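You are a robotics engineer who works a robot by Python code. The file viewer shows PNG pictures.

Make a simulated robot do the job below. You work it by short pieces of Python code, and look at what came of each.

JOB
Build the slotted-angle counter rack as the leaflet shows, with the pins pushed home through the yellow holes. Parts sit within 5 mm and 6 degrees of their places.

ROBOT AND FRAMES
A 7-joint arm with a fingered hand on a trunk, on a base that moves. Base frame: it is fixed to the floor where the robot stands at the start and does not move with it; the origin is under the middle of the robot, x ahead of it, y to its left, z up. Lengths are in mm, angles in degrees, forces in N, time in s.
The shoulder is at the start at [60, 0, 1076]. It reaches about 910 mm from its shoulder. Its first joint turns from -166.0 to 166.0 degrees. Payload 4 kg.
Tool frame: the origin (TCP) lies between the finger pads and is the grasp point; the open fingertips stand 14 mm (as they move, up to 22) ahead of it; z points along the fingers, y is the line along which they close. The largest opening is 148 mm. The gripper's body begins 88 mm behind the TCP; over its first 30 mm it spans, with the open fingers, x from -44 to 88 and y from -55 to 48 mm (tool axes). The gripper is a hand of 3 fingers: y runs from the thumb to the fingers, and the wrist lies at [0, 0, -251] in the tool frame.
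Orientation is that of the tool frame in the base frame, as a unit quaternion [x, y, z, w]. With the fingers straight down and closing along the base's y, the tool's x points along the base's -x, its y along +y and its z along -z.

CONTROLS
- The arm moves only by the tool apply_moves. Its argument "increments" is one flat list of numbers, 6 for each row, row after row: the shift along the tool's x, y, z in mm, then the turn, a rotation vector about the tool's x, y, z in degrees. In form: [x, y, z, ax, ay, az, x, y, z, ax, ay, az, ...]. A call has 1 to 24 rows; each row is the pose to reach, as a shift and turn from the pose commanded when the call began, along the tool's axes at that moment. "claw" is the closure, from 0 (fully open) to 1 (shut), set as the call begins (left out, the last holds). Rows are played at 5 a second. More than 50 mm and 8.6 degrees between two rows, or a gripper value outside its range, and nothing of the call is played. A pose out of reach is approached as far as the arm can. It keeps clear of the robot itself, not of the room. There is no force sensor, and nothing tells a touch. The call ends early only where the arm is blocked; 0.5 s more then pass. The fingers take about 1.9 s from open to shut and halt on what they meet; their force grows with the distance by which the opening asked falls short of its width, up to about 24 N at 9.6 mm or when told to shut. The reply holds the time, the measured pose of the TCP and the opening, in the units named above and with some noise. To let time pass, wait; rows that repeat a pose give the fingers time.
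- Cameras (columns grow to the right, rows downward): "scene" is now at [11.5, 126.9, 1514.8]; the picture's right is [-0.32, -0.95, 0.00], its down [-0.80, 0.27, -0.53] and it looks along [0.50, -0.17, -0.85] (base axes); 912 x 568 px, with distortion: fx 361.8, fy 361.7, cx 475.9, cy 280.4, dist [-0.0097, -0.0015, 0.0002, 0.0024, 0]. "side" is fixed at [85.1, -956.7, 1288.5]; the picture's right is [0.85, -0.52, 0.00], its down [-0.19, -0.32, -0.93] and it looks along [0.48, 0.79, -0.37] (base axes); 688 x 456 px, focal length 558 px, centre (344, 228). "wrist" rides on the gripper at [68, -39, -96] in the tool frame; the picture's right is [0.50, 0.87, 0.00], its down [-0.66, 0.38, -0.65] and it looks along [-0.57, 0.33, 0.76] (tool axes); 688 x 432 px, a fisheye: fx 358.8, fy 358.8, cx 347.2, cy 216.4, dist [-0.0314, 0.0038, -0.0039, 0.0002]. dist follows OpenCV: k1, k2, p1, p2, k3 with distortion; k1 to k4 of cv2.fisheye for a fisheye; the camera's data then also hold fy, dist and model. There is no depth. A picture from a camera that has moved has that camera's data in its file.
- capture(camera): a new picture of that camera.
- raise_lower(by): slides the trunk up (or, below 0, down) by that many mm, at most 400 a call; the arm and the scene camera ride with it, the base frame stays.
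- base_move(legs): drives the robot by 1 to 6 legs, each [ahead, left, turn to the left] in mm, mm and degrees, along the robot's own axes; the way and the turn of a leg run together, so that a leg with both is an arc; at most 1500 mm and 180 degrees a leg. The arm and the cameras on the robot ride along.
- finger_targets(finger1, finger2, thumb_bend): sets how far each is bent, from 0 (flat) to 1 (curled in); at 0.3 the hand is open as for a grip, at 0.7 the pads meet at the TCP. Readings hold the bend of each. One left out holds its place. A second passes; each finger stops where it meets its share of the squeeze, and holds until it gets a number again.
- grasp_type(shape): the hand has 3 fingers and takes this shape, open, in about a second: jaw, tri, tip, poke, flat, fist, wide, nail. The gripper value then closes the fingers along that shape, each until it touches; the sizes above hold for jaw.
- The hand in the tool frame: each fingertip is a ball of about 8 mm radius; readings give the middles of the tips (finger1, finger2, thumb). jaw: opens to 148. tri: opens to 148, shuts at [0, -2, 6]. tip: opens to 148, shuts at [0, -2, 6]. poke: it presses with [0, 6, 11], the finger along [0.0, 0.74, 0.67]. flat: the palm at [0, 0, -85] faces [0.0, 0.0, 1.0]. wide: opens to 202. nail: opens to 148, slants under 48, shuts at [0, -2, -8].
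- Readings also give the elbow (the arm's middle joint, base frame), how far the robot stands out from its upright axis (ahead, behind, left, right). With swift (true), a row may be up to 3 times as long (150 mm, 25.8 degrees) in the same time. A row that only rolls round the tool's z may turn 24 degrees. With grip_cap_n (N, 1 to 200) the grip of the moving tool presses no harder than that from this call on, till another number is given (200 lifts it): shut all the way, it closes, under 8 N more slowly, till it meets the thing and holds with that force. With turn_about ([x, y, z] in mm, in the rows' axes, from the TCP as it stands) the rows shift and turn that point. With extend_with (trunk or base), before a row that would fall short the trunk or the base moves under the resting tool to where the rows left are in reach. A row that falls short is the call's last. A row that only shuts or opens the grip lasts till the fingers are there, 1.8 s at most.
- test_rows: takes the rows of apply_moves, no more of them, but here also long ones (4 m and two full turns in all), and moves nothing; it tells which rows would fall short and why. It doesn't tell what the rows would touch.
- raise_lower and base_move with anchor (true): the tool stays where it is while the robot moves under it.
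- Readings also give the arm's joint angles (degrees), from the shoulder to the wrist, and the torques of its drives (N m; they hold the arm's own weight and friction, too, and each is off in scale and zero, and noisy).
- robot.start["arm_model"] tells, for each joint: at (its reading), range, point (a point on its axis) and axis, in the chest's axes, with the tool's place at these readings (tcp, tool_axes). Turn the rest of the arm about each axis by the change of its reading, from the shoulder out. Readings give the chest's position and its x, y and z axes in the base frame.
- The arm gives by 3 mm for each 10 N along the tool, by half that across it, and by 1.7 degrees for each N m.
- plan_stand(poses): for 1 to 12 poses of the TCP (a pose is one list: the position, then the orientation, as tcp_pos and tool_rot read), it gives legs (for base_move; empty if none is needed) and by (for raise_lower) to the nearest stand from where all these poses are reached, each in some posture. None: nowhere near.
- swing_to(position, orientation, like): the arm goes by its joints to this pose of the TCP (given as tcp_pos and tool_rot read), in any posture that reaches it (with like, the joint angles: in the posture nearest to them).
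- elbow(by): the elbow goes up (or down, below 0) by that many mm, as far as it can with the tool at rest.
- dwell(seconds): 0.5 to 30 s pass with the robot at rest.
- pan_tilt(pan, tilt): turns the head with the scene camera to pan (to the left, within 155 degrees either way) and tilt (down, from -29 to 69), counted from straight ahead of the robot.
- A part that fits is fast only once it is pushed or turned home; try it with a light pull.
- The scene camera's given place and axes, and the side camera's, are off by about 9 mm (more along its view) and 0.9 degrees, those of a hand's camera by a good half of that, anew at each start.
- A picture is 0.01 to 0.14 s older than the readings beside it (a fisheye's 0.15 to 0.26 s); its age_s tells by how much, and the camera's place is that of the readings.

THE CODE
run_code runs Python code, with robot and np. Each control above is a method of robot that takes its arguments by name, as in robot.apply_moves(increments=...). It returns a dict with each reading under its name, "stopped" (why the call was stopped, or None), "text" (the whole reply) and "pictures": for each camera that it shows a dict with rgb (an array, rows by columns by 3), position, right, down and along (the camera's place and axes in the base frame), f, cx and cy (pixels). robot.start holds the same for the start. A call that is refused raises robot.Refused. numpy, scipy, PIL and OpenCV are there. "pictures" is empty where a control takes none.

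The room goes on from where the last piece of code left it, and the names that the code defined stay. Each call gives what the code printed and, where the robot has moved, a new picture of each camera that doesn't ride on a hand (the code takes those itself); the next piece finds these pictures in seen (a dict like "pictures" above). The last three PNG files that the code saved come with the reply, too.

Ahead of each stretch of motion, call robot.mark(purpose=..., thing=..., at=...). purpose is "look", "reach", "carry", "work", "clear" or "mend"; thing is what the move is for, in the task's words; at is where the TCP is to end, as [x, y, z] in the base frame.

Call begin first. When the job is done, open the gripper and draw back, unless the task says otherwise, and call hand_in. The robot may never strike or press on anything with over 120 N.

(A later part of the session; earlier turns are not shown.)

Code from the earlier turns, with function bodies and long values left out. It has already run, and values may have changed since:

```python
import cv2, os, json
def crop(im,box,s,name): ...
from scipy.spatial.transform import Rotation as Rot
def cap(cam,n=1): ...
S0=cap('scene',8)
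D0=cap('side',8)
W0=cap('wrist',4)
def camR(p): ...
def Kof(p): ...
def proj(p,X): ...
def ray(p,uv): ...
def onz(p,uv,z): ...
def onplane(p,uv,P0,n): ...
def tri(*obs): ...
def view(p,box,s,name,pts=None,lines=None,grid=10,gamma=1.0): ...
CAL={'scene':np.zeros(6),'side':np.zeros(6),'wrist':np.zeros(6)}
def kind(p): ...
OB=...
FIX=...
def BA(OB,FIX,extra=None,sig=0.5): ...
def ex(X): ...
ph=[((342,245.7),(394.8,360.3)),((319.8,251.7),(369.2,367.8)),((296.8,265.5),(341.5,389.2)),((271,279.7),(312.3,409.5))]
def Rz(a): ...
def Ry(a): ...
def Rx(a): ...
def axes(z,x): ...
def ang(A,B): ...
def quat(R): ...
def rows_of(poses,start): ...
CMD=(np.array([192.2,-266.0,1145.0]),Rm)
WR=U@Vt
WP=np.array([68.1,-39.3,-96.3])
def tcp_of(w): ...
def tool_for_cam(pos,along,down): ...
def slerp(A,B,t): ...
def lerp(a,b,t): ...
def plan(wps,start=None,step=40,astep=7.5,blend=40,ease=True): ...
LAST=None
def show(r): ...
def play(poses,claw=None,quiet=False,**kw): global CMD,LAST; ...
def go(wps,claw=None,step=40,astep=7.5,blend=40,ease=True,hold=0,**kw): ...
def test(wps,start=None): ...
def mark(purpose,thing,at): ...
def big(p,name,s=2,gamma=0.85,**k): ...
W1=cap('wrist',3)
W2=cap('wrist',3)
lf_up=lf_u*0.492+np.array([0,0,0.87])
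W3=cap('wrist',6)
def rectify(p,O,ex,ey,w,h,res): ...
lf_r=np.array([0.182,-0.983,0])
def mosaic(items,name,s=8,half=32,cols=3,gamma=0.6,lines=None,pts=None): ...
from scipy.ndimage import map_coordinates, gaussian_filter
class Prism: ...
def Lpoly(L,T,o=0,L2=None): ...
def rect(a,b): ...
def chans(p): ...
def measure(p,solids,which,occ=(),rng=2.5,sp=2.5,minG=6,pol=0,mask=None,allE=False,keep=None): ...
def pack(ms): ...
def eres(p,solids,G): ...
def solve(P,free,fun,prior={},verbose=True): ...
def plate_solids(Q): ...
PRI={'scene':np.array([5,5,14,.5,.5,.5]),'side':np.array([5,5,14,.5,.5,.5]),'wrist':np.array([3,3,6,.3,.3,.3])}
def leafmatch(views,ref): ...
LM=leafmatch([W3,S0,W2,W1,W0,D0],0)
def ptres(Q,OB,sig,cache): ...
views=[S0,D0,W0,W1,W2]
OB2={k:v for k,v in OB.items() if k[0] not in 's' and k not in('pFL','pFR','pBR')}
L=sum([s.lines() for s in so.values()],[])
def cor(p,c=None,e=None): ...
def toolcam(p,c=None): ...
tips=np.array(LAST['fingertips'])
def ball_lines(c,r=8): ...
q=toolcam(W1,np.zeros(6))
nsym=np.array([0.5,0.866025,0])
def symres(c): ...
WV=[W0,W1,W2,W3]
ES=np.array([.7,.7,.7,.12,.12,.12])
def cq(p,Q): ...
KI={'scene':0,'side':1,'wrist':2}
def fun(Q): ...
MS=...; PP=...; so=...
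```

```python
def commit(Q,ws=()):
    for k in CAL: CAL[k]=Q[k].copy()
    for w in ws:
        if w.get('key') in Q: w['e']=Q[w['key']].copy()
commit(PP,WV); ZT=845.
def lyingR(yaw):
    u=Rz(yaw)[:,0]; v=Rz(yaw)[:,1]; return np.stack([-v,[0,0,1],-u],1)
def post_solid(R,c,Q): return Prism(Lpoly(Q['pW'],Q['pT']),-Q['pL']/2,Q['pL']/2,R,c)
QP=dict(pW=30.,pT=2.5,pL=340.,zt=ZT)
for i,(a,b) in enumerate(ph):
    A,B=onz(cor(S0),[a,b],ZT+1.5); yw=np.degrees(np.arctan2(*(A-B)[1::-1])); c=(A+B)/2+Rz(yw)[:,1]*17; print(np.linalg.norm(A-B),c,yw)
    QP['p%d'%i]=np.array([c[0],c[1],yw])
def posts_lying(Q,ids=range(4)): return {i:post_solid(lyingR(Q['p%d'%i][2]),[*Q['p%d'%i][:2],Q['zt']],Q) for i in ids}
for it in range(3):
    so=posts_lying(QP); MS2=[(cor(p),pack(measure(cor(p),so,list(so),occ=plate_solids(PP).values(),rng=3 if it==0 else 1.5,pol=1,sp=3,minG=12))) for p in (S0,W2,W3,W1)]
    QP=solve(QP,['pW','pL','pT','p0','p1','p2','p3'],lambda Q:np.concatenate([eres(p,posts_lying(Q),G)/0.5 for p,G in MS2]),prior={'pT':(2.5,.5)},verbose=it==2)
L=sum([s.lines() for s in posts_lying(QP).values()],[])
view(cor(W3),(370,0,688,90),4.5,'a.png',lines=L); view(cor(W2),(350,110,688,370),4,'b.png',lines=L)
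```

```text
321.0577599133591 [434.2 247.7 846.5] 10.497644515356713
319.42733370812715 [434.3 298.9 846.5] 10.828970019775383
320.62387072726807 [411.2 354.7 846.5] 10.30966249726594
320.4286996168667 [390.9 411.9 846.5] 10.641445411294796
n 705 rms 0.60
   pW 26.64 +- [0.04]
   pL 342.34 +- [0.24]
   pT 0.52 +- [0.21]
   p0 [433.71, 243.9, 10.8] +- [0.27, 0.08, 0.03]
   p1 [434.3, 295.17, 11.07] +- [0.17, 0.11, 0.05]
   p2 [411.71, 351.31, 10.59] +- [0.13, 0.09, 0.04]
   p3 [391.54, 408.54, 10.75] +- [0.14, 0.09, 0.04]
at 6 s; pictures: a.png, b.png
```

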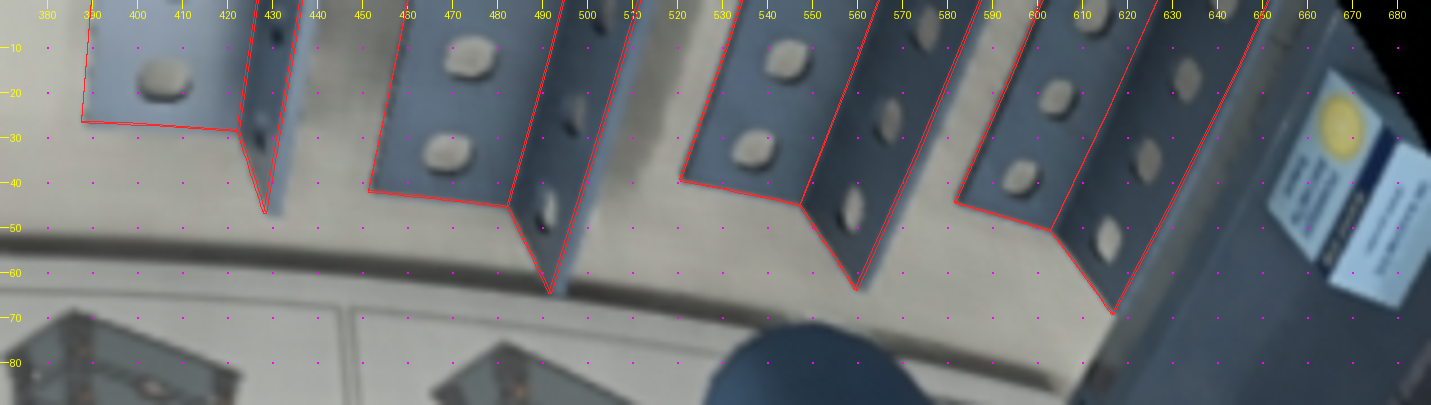

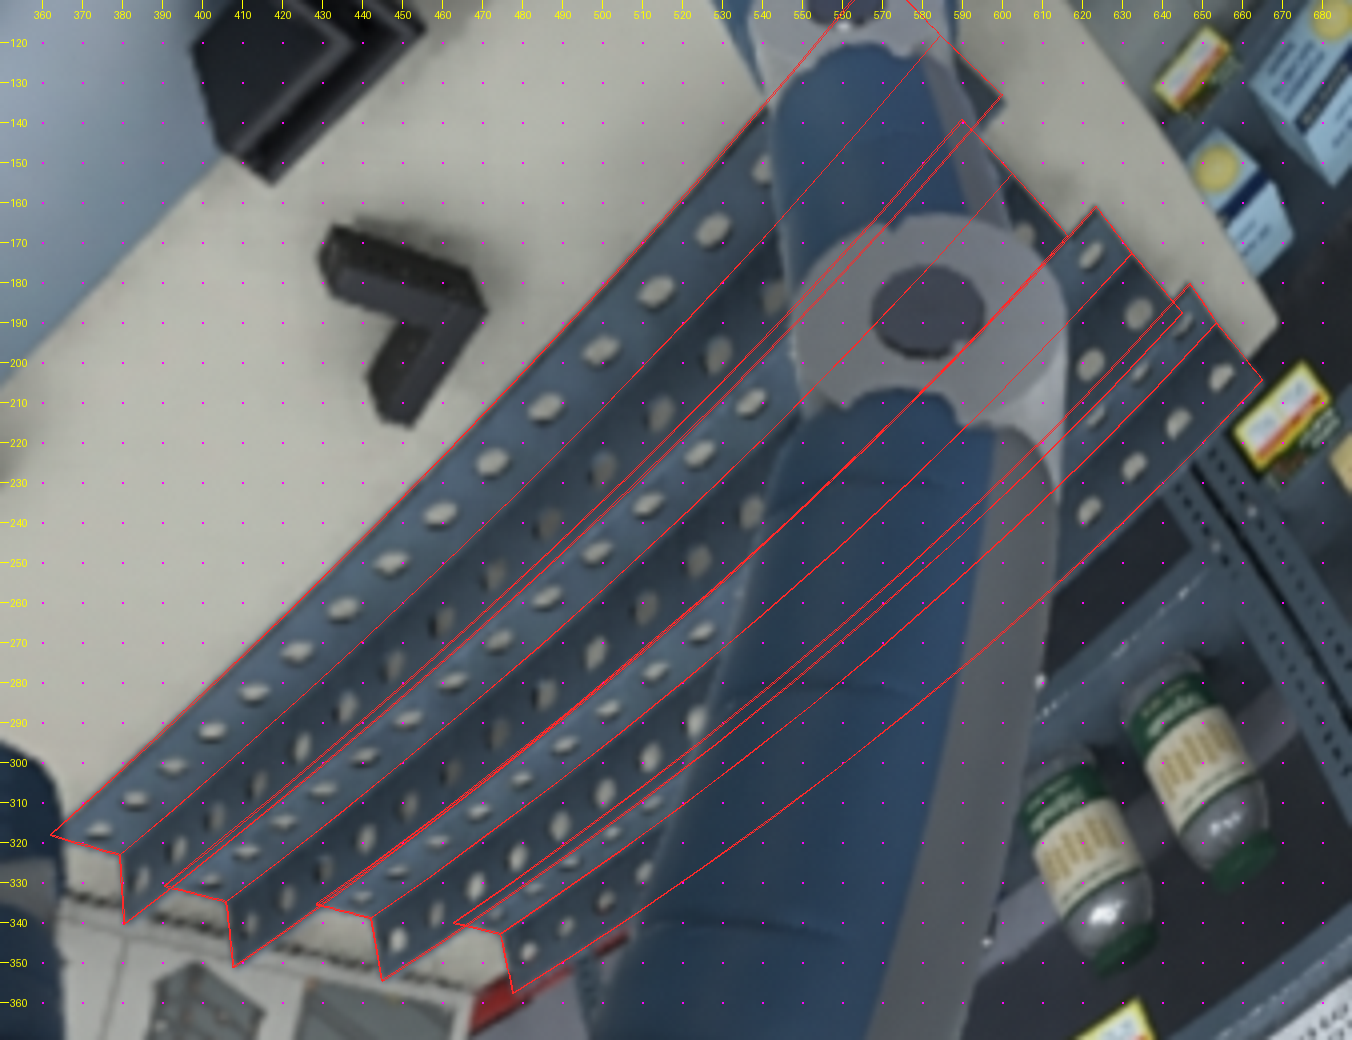

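```python
QP.update(pW=28.,pT=2.7)
for i in range(4): QP['p%d'%i][:2]+=Rz(QP['p%d'%i][2])[:2,1]*2.2
def post_grasp(i,opt=1,th=0,h=17,dy=3,flip=False):
    x,y,yw=QP['p%d'%i]; u=Rz(yw)[:,0]; v=Rz(yw)[:,1]; top=-u if opt==1 else u
    z=-np.array([0,0,1.])*np.cos(np.radians(th))-top*np.sin(np.radians(th)); R=axes(z,-top if flip else top)
    c=np.array([x,y,ZT+h])-v*QP['pT']/2
    return c+R[:,1]*dy-z*7,R
g=post_grasp(0); hov=(g[0]+[0,0,45],g[1])
mark('reach','post 1',hov[0])
r=go([hov],claw=0.77)
W4=cap('wrist',3); print(tcp_of(W4)[0]-CMD[0]); big(cor(W4),'a.png',lines=sum([s.lines() for s in posts_lying(QP).values()],[]))
big(W4,'b.png')
```

```text
t 8.2 stopped None tcp [432.1 247.6 912.5] err [-0.9 -0.1 -1.5] rot err [-0.1 -0.1 -0.2] w 49.4 
  q [-37.6, 27.4, -4.9, 106.0, 3.0, 46.6, -69.4] tq [0.2, -12.64, -0.91, -5.72, 0.04, 0.12, -0.06] 
  tips [[23.7, 14.0, 6.0], [-23.4, 14.5, 5.8], [-0.8, -37.0, 5.8]] elbow [210.5, 112.5, 1356.5] chest [-0.3, -1.7, 1076.7]
[-0.6  0.6 -1. ]
at 8 s; pictures: scene, side, a.png, b.png
```

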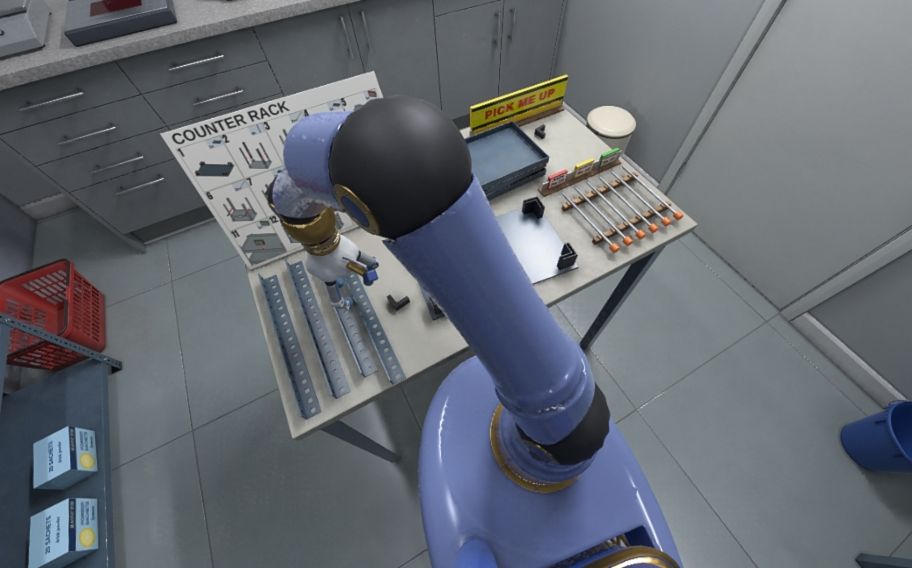

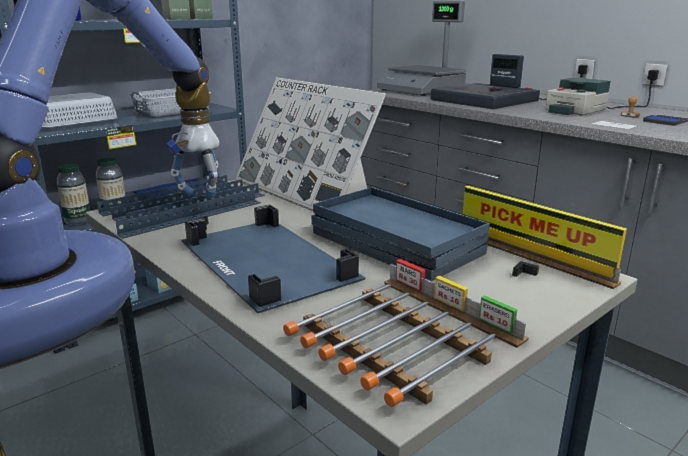

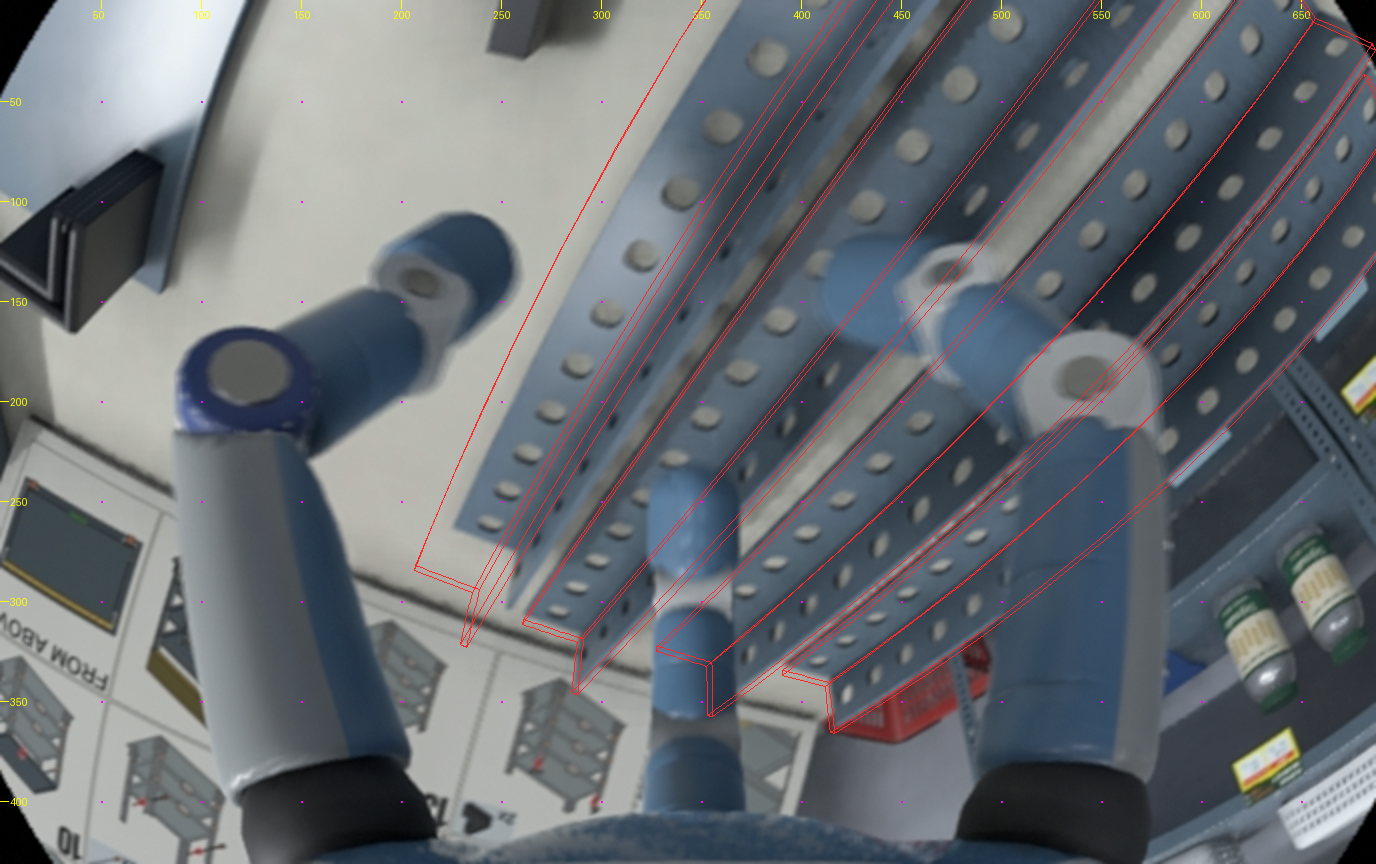

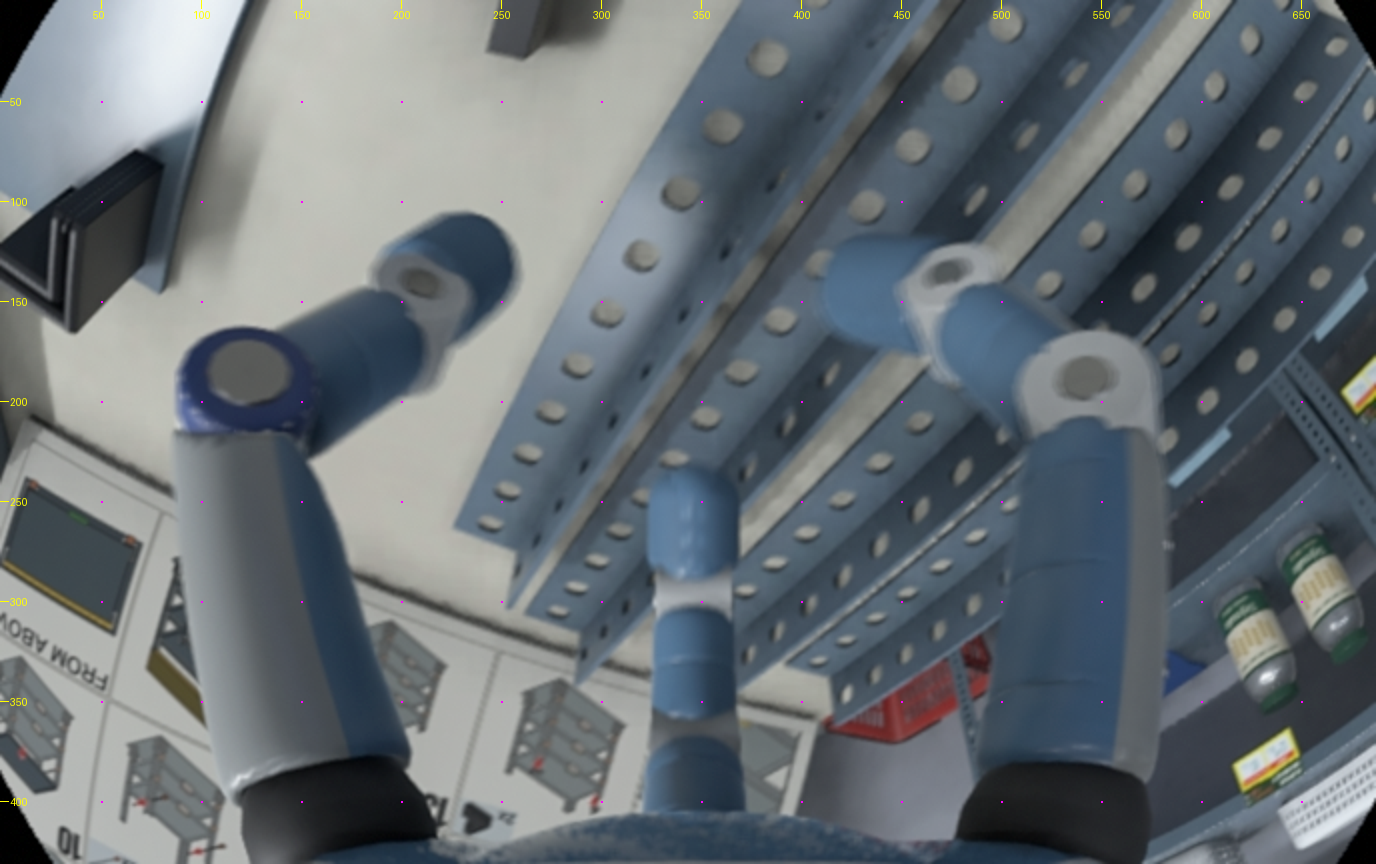

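```python
W5=cap('wrist',3); S1=cap('scene',3); D1=cap('side',3)
p,R=tcp_of(W5); print(p)
tips=np.array(LAST['fingertips'])@R.T+p
view(cor(D1),(110,90,290,250),7,'a.png',gamma=0.7,pts=np.r_[tips,[p]])
view(cor(S1),(270,210,430,420),5,'b.png',gamma=0.7,pts=np.r_[tips,[p]])
big(W5,'c.png')
```

```text
[432.5 248.1 913. ]
at 8 s; pictures: a.png, b.png, c.png
```

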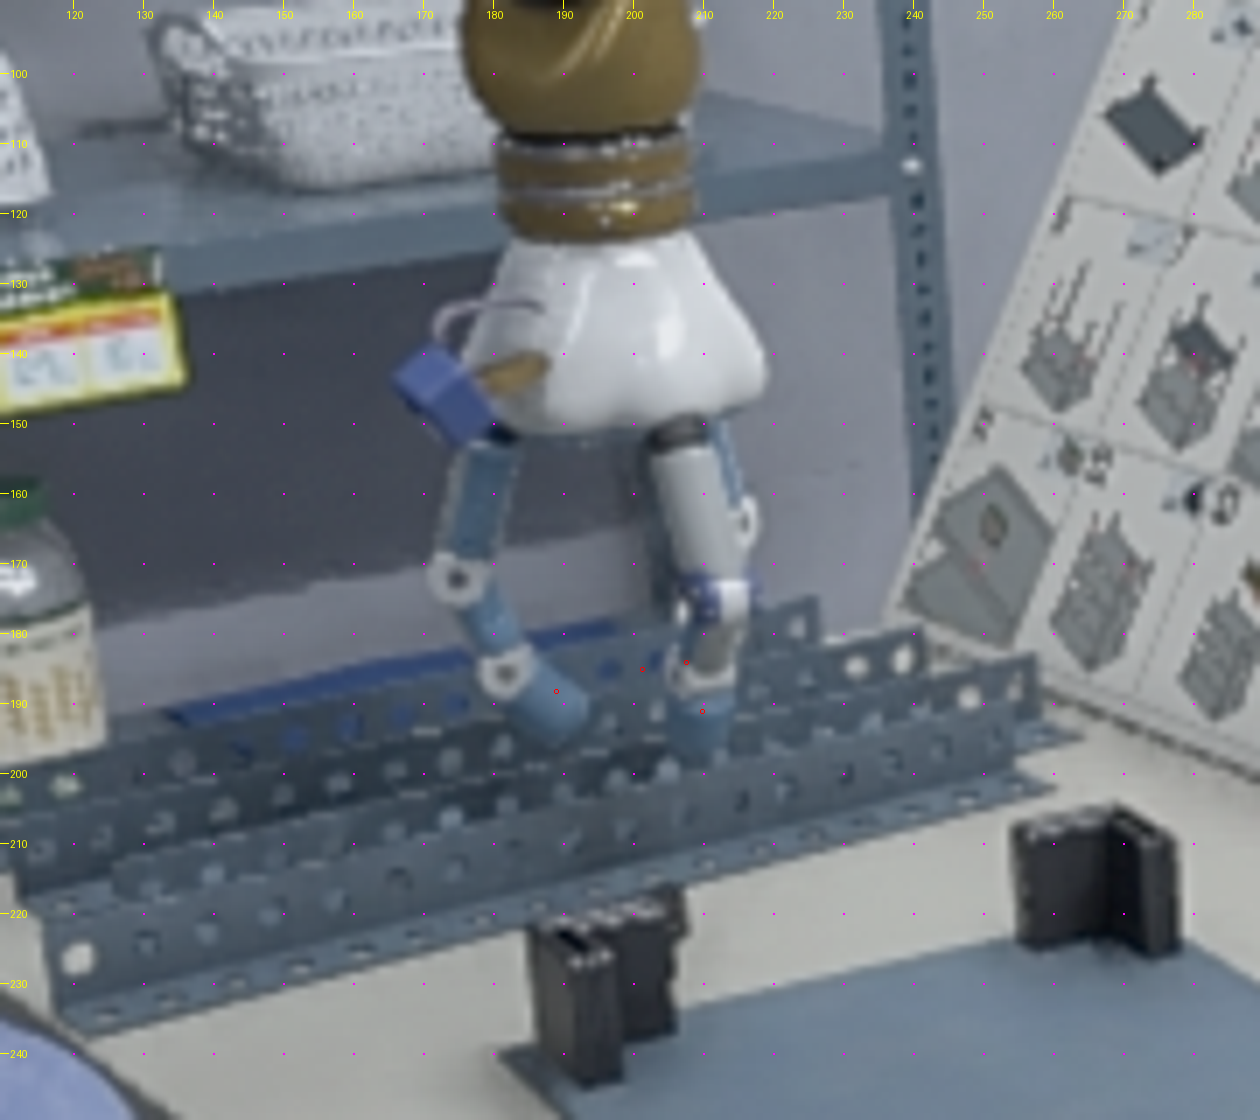

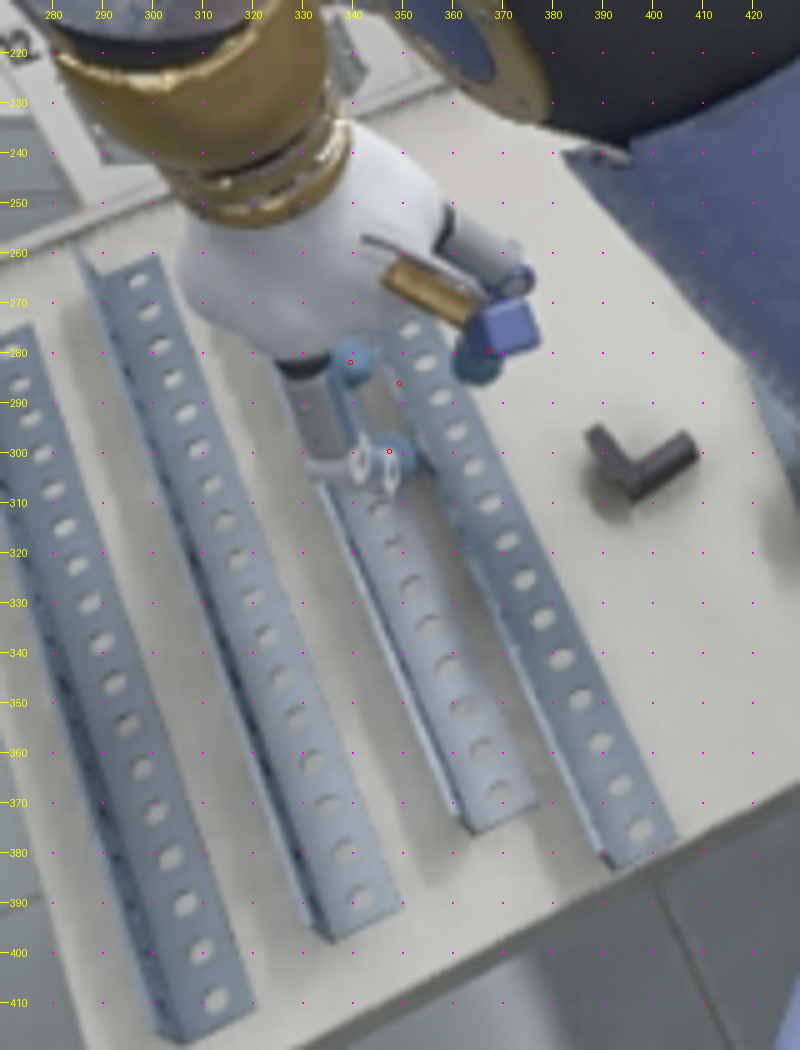

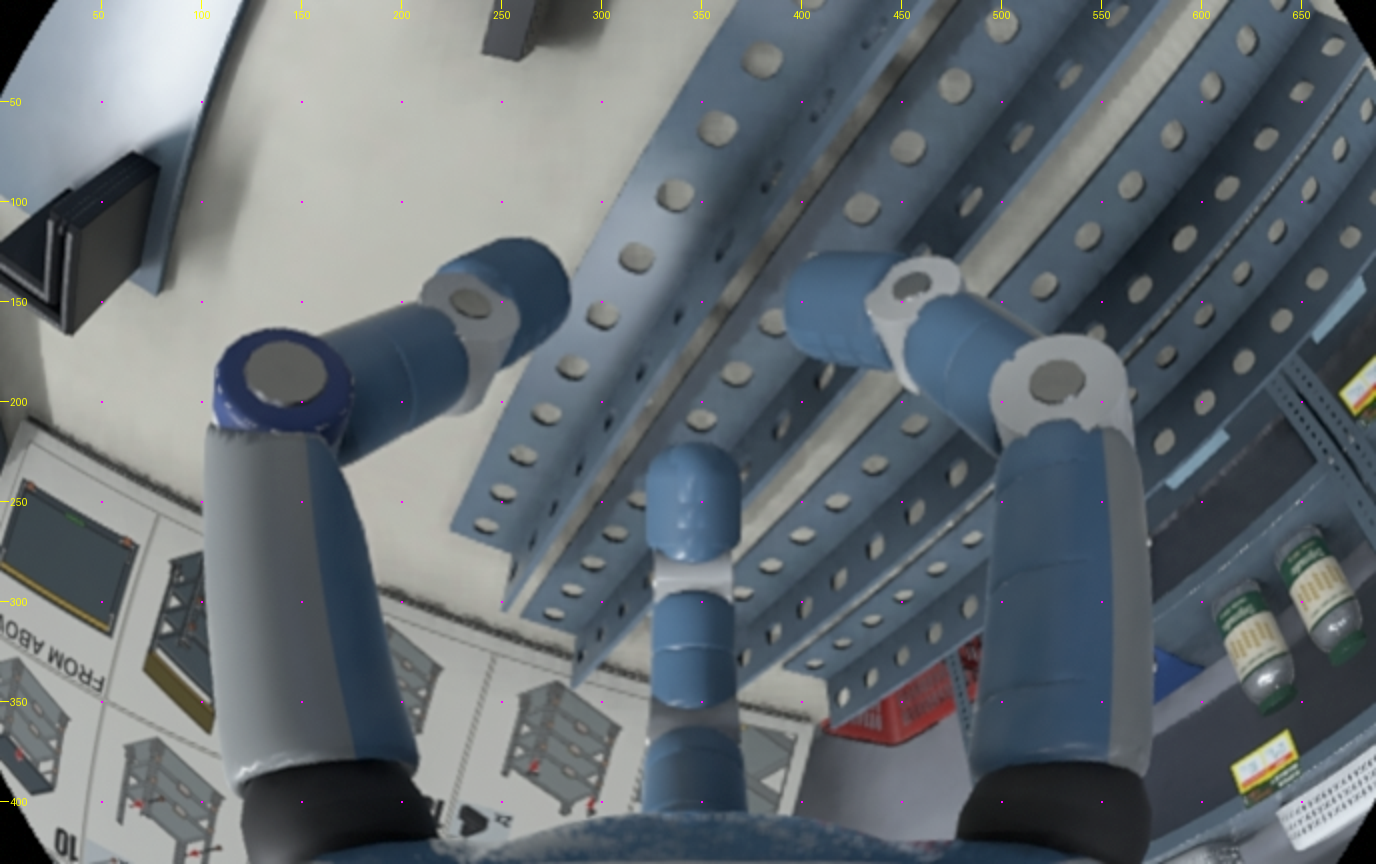

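```python
def hole_meas(p,C,e1,e2,r=4.5,pol=0,minG=5,iters=3,maxshift=None):
    im=chans(p); H,Wd=im.shape[:2]; c0=proj(p,C)[0]; J=np.stack([(proj(p,C+e*r)[0]-proj(p,C-e*r)[0])/2 for e in (e1,e2)],1)
    sv=np.linalg.svd(J)[1]
    if sv[1]<0.9 or not(sv[0]+2<c0[0]<Wd-3-sv[0] and sv[0]+2<c0[1]<H-3-sv[0]): return None
    c=c0.copy(); th=np.arange(16)*np.pi/8; Dv=np.c_[np.cos(th),np.sin(th)]@J.T; rs=np.linspace(0.2,1.8,33)
    for it in range(iters):
        Sx=c+Dv[:,None,:]*rs[None,:,None]; pr=np.stack([map_coordinates(im[...,k],[Sx[...,1],Sx[...,0]],order=1) for k in range(3)],-1)
        g=pr[:,:-4]-pr[:,4:]; g=np.linalg.norm(g,axis=2)/1.73 if pol==0 else g.mean(2)*pol; rr=rs[2:-2]
        b=g.argmax(1); gm=g.max(1); w=np.clip(g-0.6*gm[:,None],0,None)*(abs(rr[None]-rr[b][:,None])<0.35)+1e-9; re=(w@rr)/w.sum(1)
        d=(re[:8]-re[8:])/2; A=np.c_[np.cos(th[:8]),np.sin(th[:8])]; sh=np.linalg.lstsq(A,d,rcond=None)[0]; c=c+J@sh
    q=np.std(d-A@sh)+np.std((re[:8]+re[8:])/2)*0.3
    if np.percentile(gm,25)<minG or q>0.09 or abs(np.median(re)-0.9)>0.35 or np.linalg.norm(sh)>0.15: return None
    return c,np.median(re)*r,q
def post_holes(R,c,Q):
    z=np.arange(-8,9)*20.; t=Q['pT']/2
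    return np.r_[np.c_[np.full(17,Q['hO']),np.full(17,t),z],np.c_[np.full(17,t),np.full(17,Q['hO']),z]]@R.T+c
def find_holes(p,R,c,Q,occ=(),pol=0,ids=range(34),**k):
    Hs=post_holes(R,c,Q); out={}; o=p['position']; me=post_solid(R,c,Q); mk=p.get('raw',p).get('mask')
    d=(Hs-o); dist=np.linalg.norm(d,axis=1); d=d/dist[:,None]; ok=(d@np.array(p['along'])>0.3)
    for s in occ: ok&=s.hit(o,d)>dist
    ok&=me.hit(o,d)>dist-6
    for i in ids:
        if not ok[i]: continue
        m=hole_meas(p,Hs[i],R[:,2],R[:,0] if i<17 else R[:,1],pol=pol,**k)
        if m is None or (mk is not None and mk[int(m[0][1]),int(m[0][0])]): continue
        out[i]=m
    return out
def hres(p,R,c,Q,F):
    if not F: return np.zeros(0)
    I=list(F); return (proj(p,post_holes(R,c,Q)[I])-np.array([F[i][0] for i in I])).ravel()
QP['hO']=16.
A,B=onz(cor(W5),[(242.5,262),(380.5,29.5)],ZT+1.4); print(A,B,np.linalg.norm(A-B)); yw=np.degrees(np.arctan2(*(A-B)[1::-1])); c=A-Rz(yw)[:,0]*160+Rz(yw)[:,1]*16; print(c,yw)
QP['p0']=np.array([c[0],c[1],yw])
ly=lambda Q,i:(lyingR(Q['p%d'%i][2]),np.array([*Q['p%d'%i][:2],Q['zt']]))
FH=[]
for p,ids in [(W5,range(4)),(S1,range(4)),(W2,[1,2,3]),(W3,[1,2,3]),(S0,[1,2,3])]:
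    so=posts_lying(QP)
    for i in ids:
        F=find_holes(cor(p),*ly(QP,i),QP,occ=[so[j] for j in so if j!=i],pol=1); FH.append((p,i,F))
print([(i,len(F)) for p,i,F in FH], np.median([m[1] for p,i,F in FH if p is W5 for m in F.values()]))
W5['key']='_e5'; QP['_e5']=np.zeros(6); QP.update({k:v.copy() for k,v in CAL.items()})
QP=solve(QP,['hO','zt','p0','p1','p2','p3','_e5'],lambda Q:np.concatenate([hres(cq(p,Q),*ly(Q,i),Q,F)/0.3 for p,i,F in FH]),prior={'_e5':(0,ES)}); print(np.round(QP['_e5'],2).tolist())
big(cq(W5,QP),'a.png',lines=sum([s.lines() for s in posts_lying(QP).values()],[]),pts=np.concatenate([post_holes(*ly(QP,i),QP) for i in range(4)]))
```

```text
[561.5 260.1 846.4] [384.3 226.9 846.4] 180.31564789741512
[401.3 246.4 846.4] 10.622063587707872
[(0, 7), (1, 7), (2, 16), (3, 13), (0, 10), (1, 0), (2, 1), (3, 10), (1, 7), (2, 16), (3, 10), (1, 3), (2, 4), (3, 5), (1, 2), (2, 3), (3, 12)] 3.682121856041739
n 258 rms 1.04
   hO 16.14 +- [0.05]
   zt 844.33 +- [0.13]
   p0 [402.75, 249.36, 10.67] +- [0.15, 0.16, 0.07]
   p1 [433.5, 297.15, 10.88] +- [0.11, 0.15, 0.05]
   p2 [411.01, 352.95, 10.38] +- [0.09, 0.14, 0.04]
   p3 [390.89, 410.09, 10.57] +- [0.09, 0.14, 0.04]
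[0.07, 1.57, 2.93, -0.11, 0.13, 0.03]
at 8 s; pictures: a.png
```

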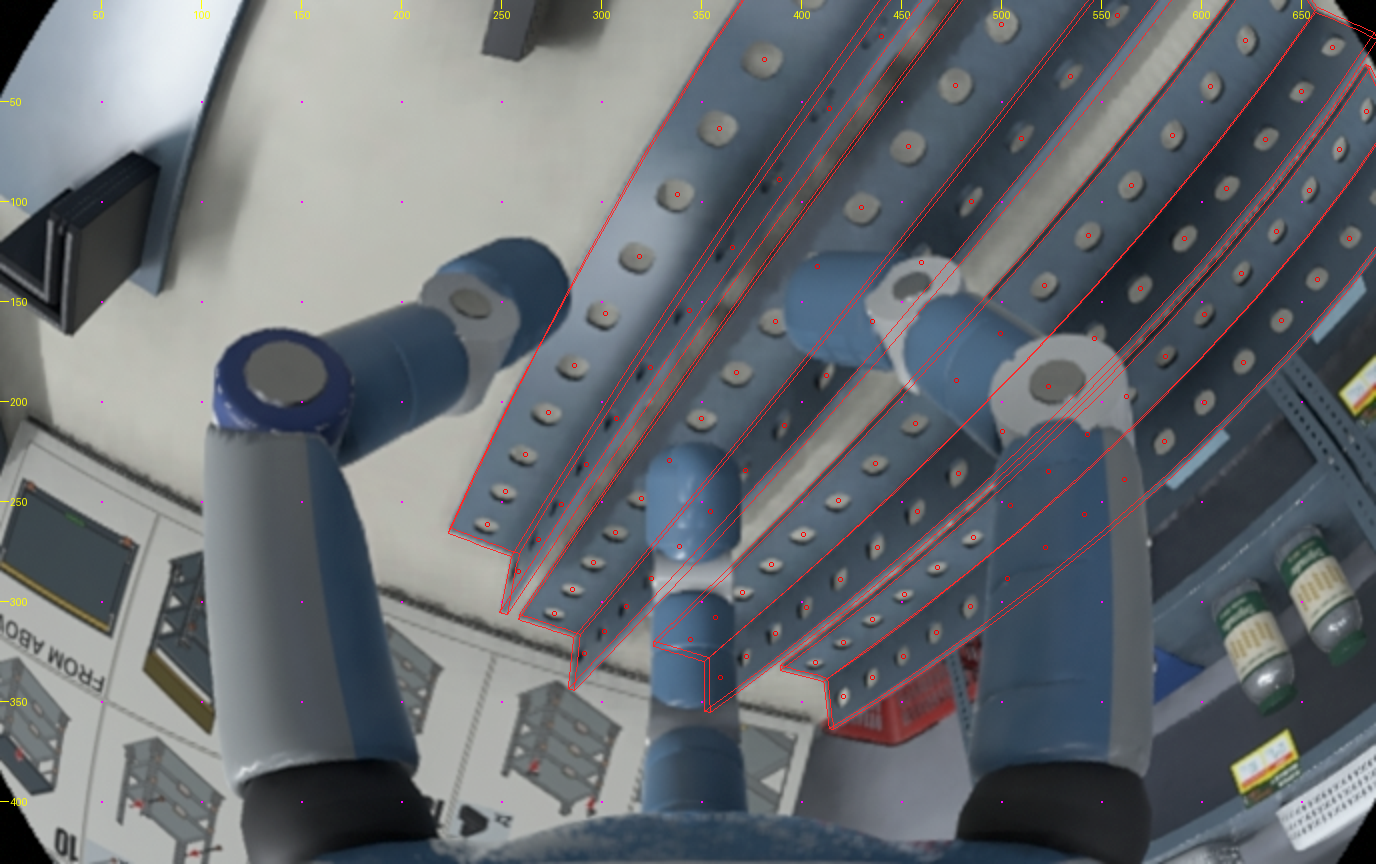

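```python
Q5=dict(QP); Q5['_e5']=np.zeros(6)
Q5=solve(Q5,['zt','p0','p1','p2','p3'],lambda Q:np.concatenate([hres(cq(p,Q),*ly(Q,i),Q,F)/0.3 for p,i,F in FH if p is W5]))
QP['p0']=Q5['p0']
g=post_grasp(0,h=19)
mark('reach','post 1',g[0])
r=go([(g[0]+[0,0,30],g[1],15),g],step=20)
W6=cap('wrist',3); print(tcp_of(W6)[0]-CMD[0]); tips=np.array(r['fingertips'])@CMD[1].T+tcp_of(W6)[0]
big(cor(W6),'a.png',lines=posts_lying(QP)[0].lines(),pts=tips)
D1=cap('side',3); view(cor(D1),(150,150,250,240),9,'b.png',gamma=0.7,pts=tips)
```

```text
n 86 rms 0.64
   zt 845.19 +- [0.08]
   p0 [400.52, 247.17, 10.43] +- [0.1, 0.13, 0.08]
   p1 [431.27, 294.62, 10.83] +- [0.07, 0.09, 0.09]
   p2 [408.85, 350.33, 10.29] +- [0.06, 0.09, 0.04]
   p3 [388.78, 407.14, 10.54] +- [0.07, 0.12, 0.06]
t 9.9 stopped None tcp [401.7 248.  870.8] err [ 1.5 -0.8 -0.2] rot err [ 0.  -0.1  0.1] w 32.7 
  q [-40.9, 28.8, -5.7, 113.3, 4.4, 38.1, -68.2] tq [-0.04, -13.27, -0.71, -4.65, -0.03, 0.01, -0.04] 
  tips [[21.1, 12.8, 6.5], [-21.4, 12.7, 6.5], [-0.5, -24.8, 6.0]] elbow [209.9, 124.1, 1350.0] chest [-0.4, -1.7, 1075.8]
[0.8 0.  0.6]
at 10 s; pictures: scene, side, a.png, b.png
```

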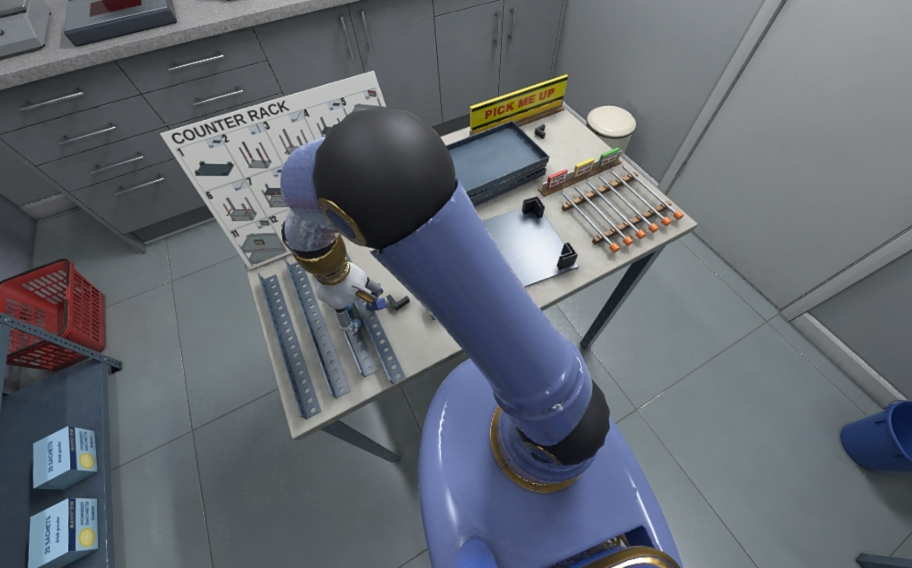

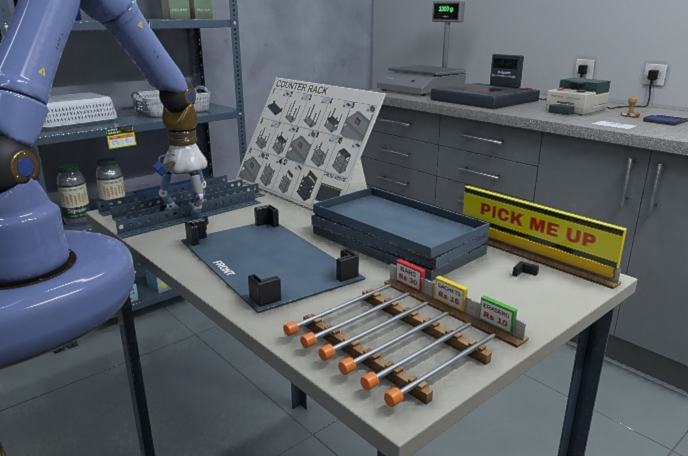

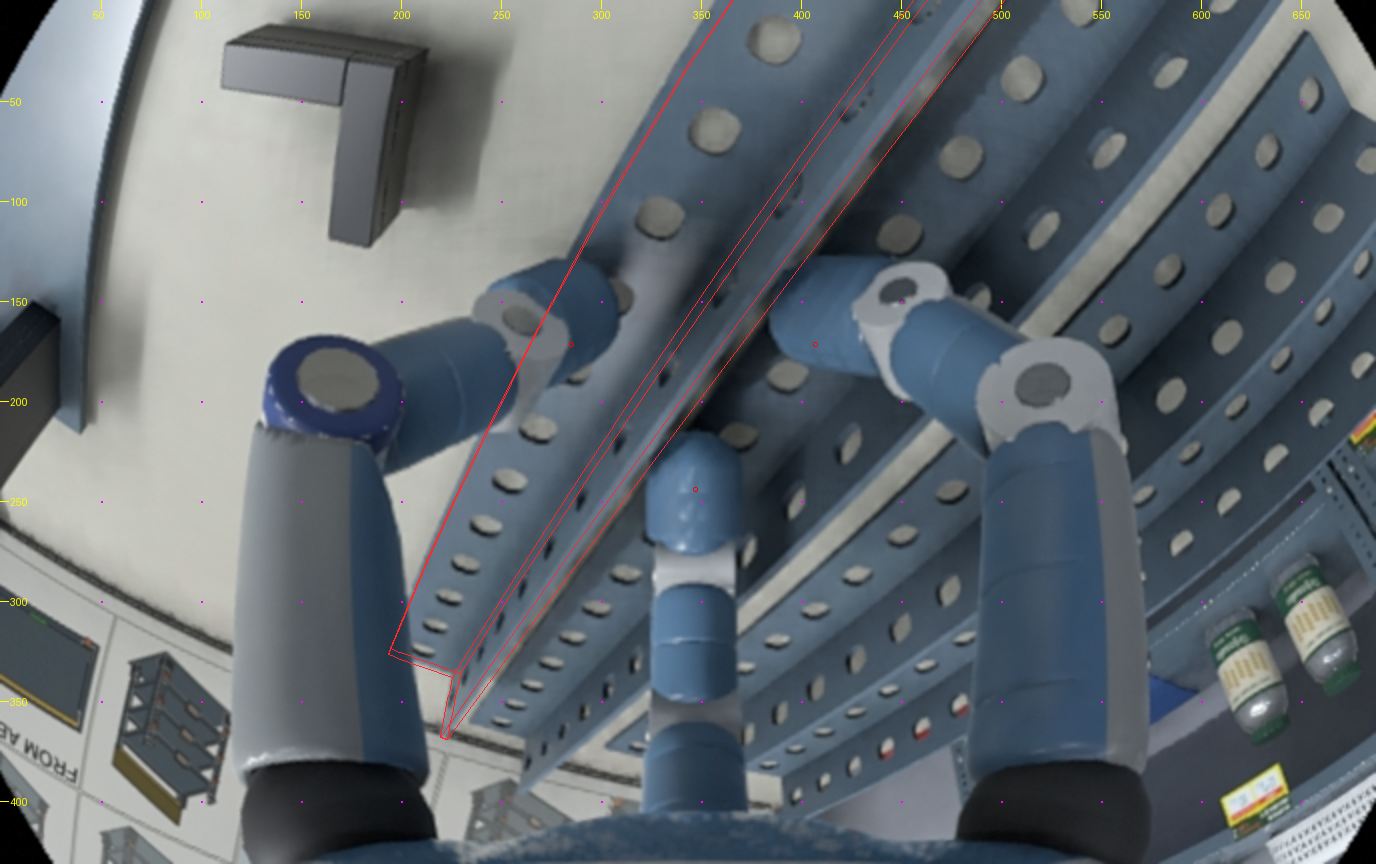

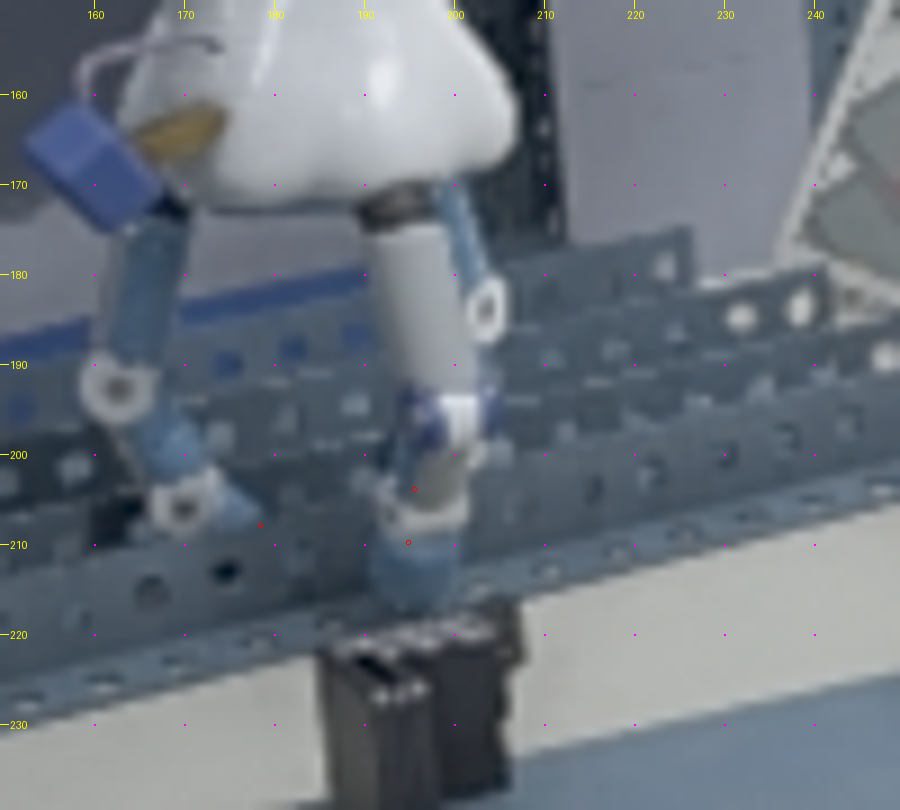

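```python
r=play([CMD],claw=1.0)
W7=cap('wrist',3); print(tcp_of(W7)[0]-CMD[0]); tips=np.array(r['fingertips'])@CMD[1].T+tcp_of(W7)[0]
big(cor(W7),'a.png',lines=posts_lying(QP)[0].lines(),pts=tips); print(r['bend'])
```

```text
t 12.0 stopped None tcp [401.8 248.  870.9] err [ 1.6 -0.8 -0.1] rot err [ 0.  -0.1  0.1] w 1.2 
  q [-40.9, 28.8, -5.7, 113.3, 4.3, 38.1, -68.1] tq [-0.44, -13.35, -0.65, -5.13, 0.02, 0.03, -0.04] 
  tips [[6.3, 3.8, 5.1], [-5.4, 3.8, 4.7], [0.2, -6.5, 5.2]] elbow [209.9, 124.1, 1350.0] chest [-0.4, -1.8, 1075.8]
[0.8 0.1 0.6]
[0.71, 0.71, 0.71]
at 12 s; pictures: scene, side, a.png
```

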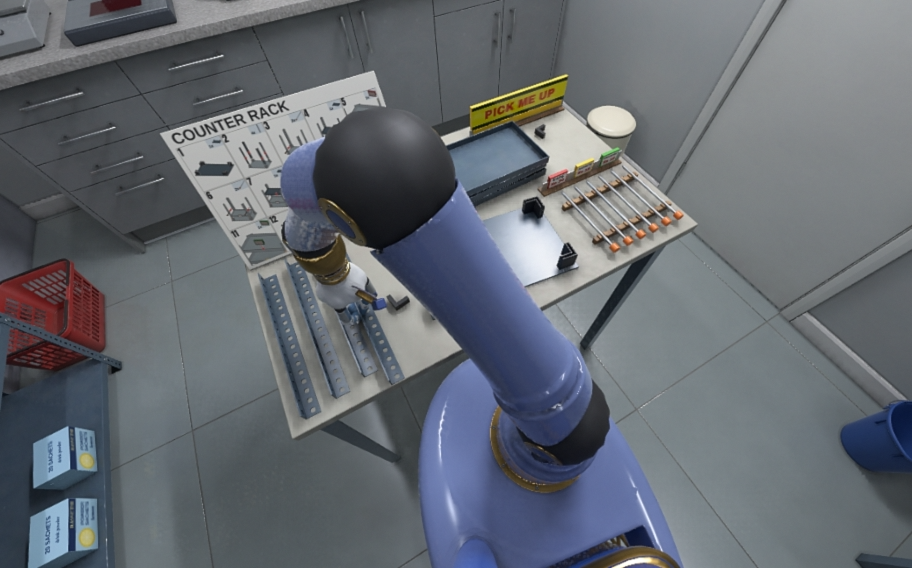

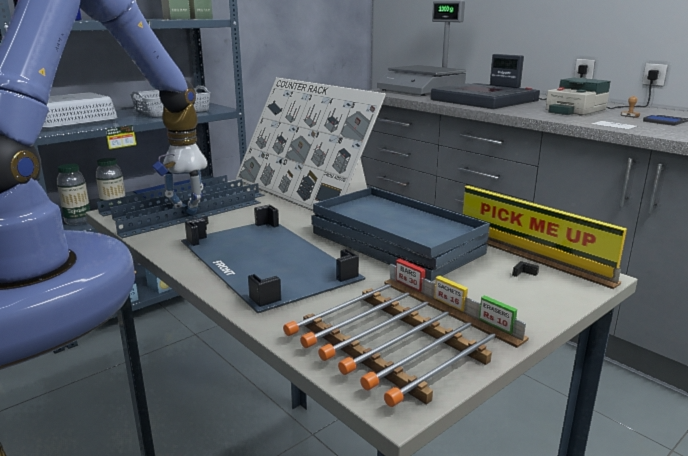

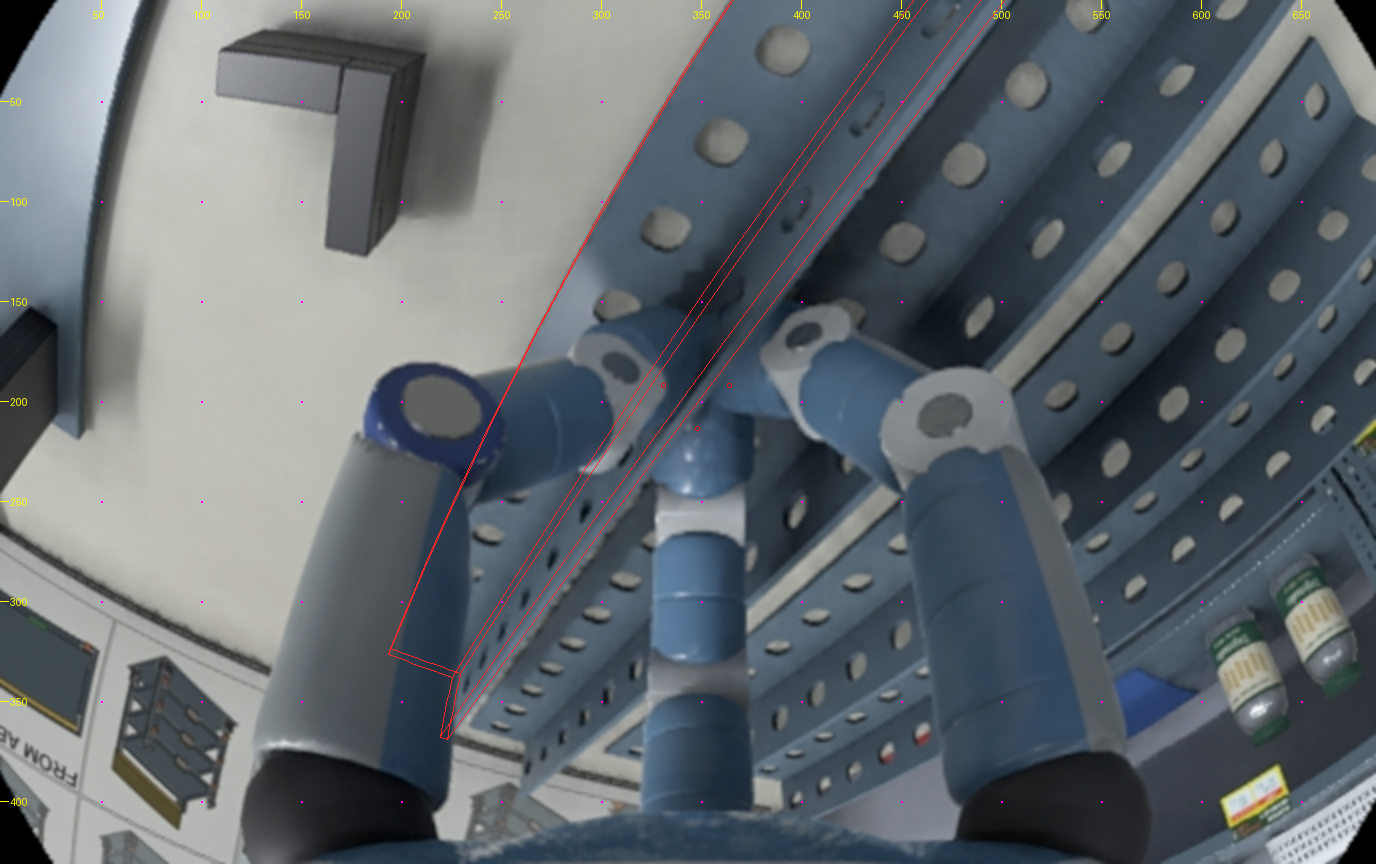

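```python
def settle(): 
    global LAST
    LAST=robot.dwell(seconds=0.5); return LAST
mark('carry','post 1',CMD[0]+[0,0,70])
r=go([(CMD[0]+[0,0,70],CMD[1])],step=20); show(settle())
W8=cap('wrist',3); print(tcp_of(W8)[0]-CMD[0])
Rp,cp=ly(QP,0); big(cor(W8),'a.png',lines=post_solid(Rp,cp+[0,0,70],QP).lines())
```

```text
t 13.7 stopped None tcp [400.5 248.9 940.5] err [ 0.3  0.1 -0.5] rot err [ 0.  -0.1  0.1] w 1.1 
  q [-41.0, 20.9, -5.8, 110.3, 2.7, 48.7, -66.8] tq [-0.72, -12.05, -0.73, -5.99, -0.08, 0.01, 0.02] 
  tips [[4.9, 3.8, 5.1], [-5.1, 3.7, 5.0], [-0.4, -5.2, 4.0]] elbow [179.9, 94.4, 1376.7] chest [-0.3, -1.8, 1075.8]
t 14.2 stopped None tcp [400.4 249.  940.1] err [ 0.2  0.2 -0.9] rot err [ 0.  -0.1  0.1] w 1.1 
  q [-41.0, 21.0, -5.8, 110.3, 2.7, 48.7, -66.8] tq [-0.4, -12.4, -0.86, -6.29, -0.07, 0.05, -0.02] 
  tips [[4.9, 3.8, 5.1], [-5.1, 3.7, 5.0], [-0.4, -5.2, 4.0]] elbow [178.8, 97.1, 1376.0] chest [-0.3, -1.7, 1075.8]
[ 2.2 -0.2 -0.9]
at 14 s; pictures: scene, side, a.png
```

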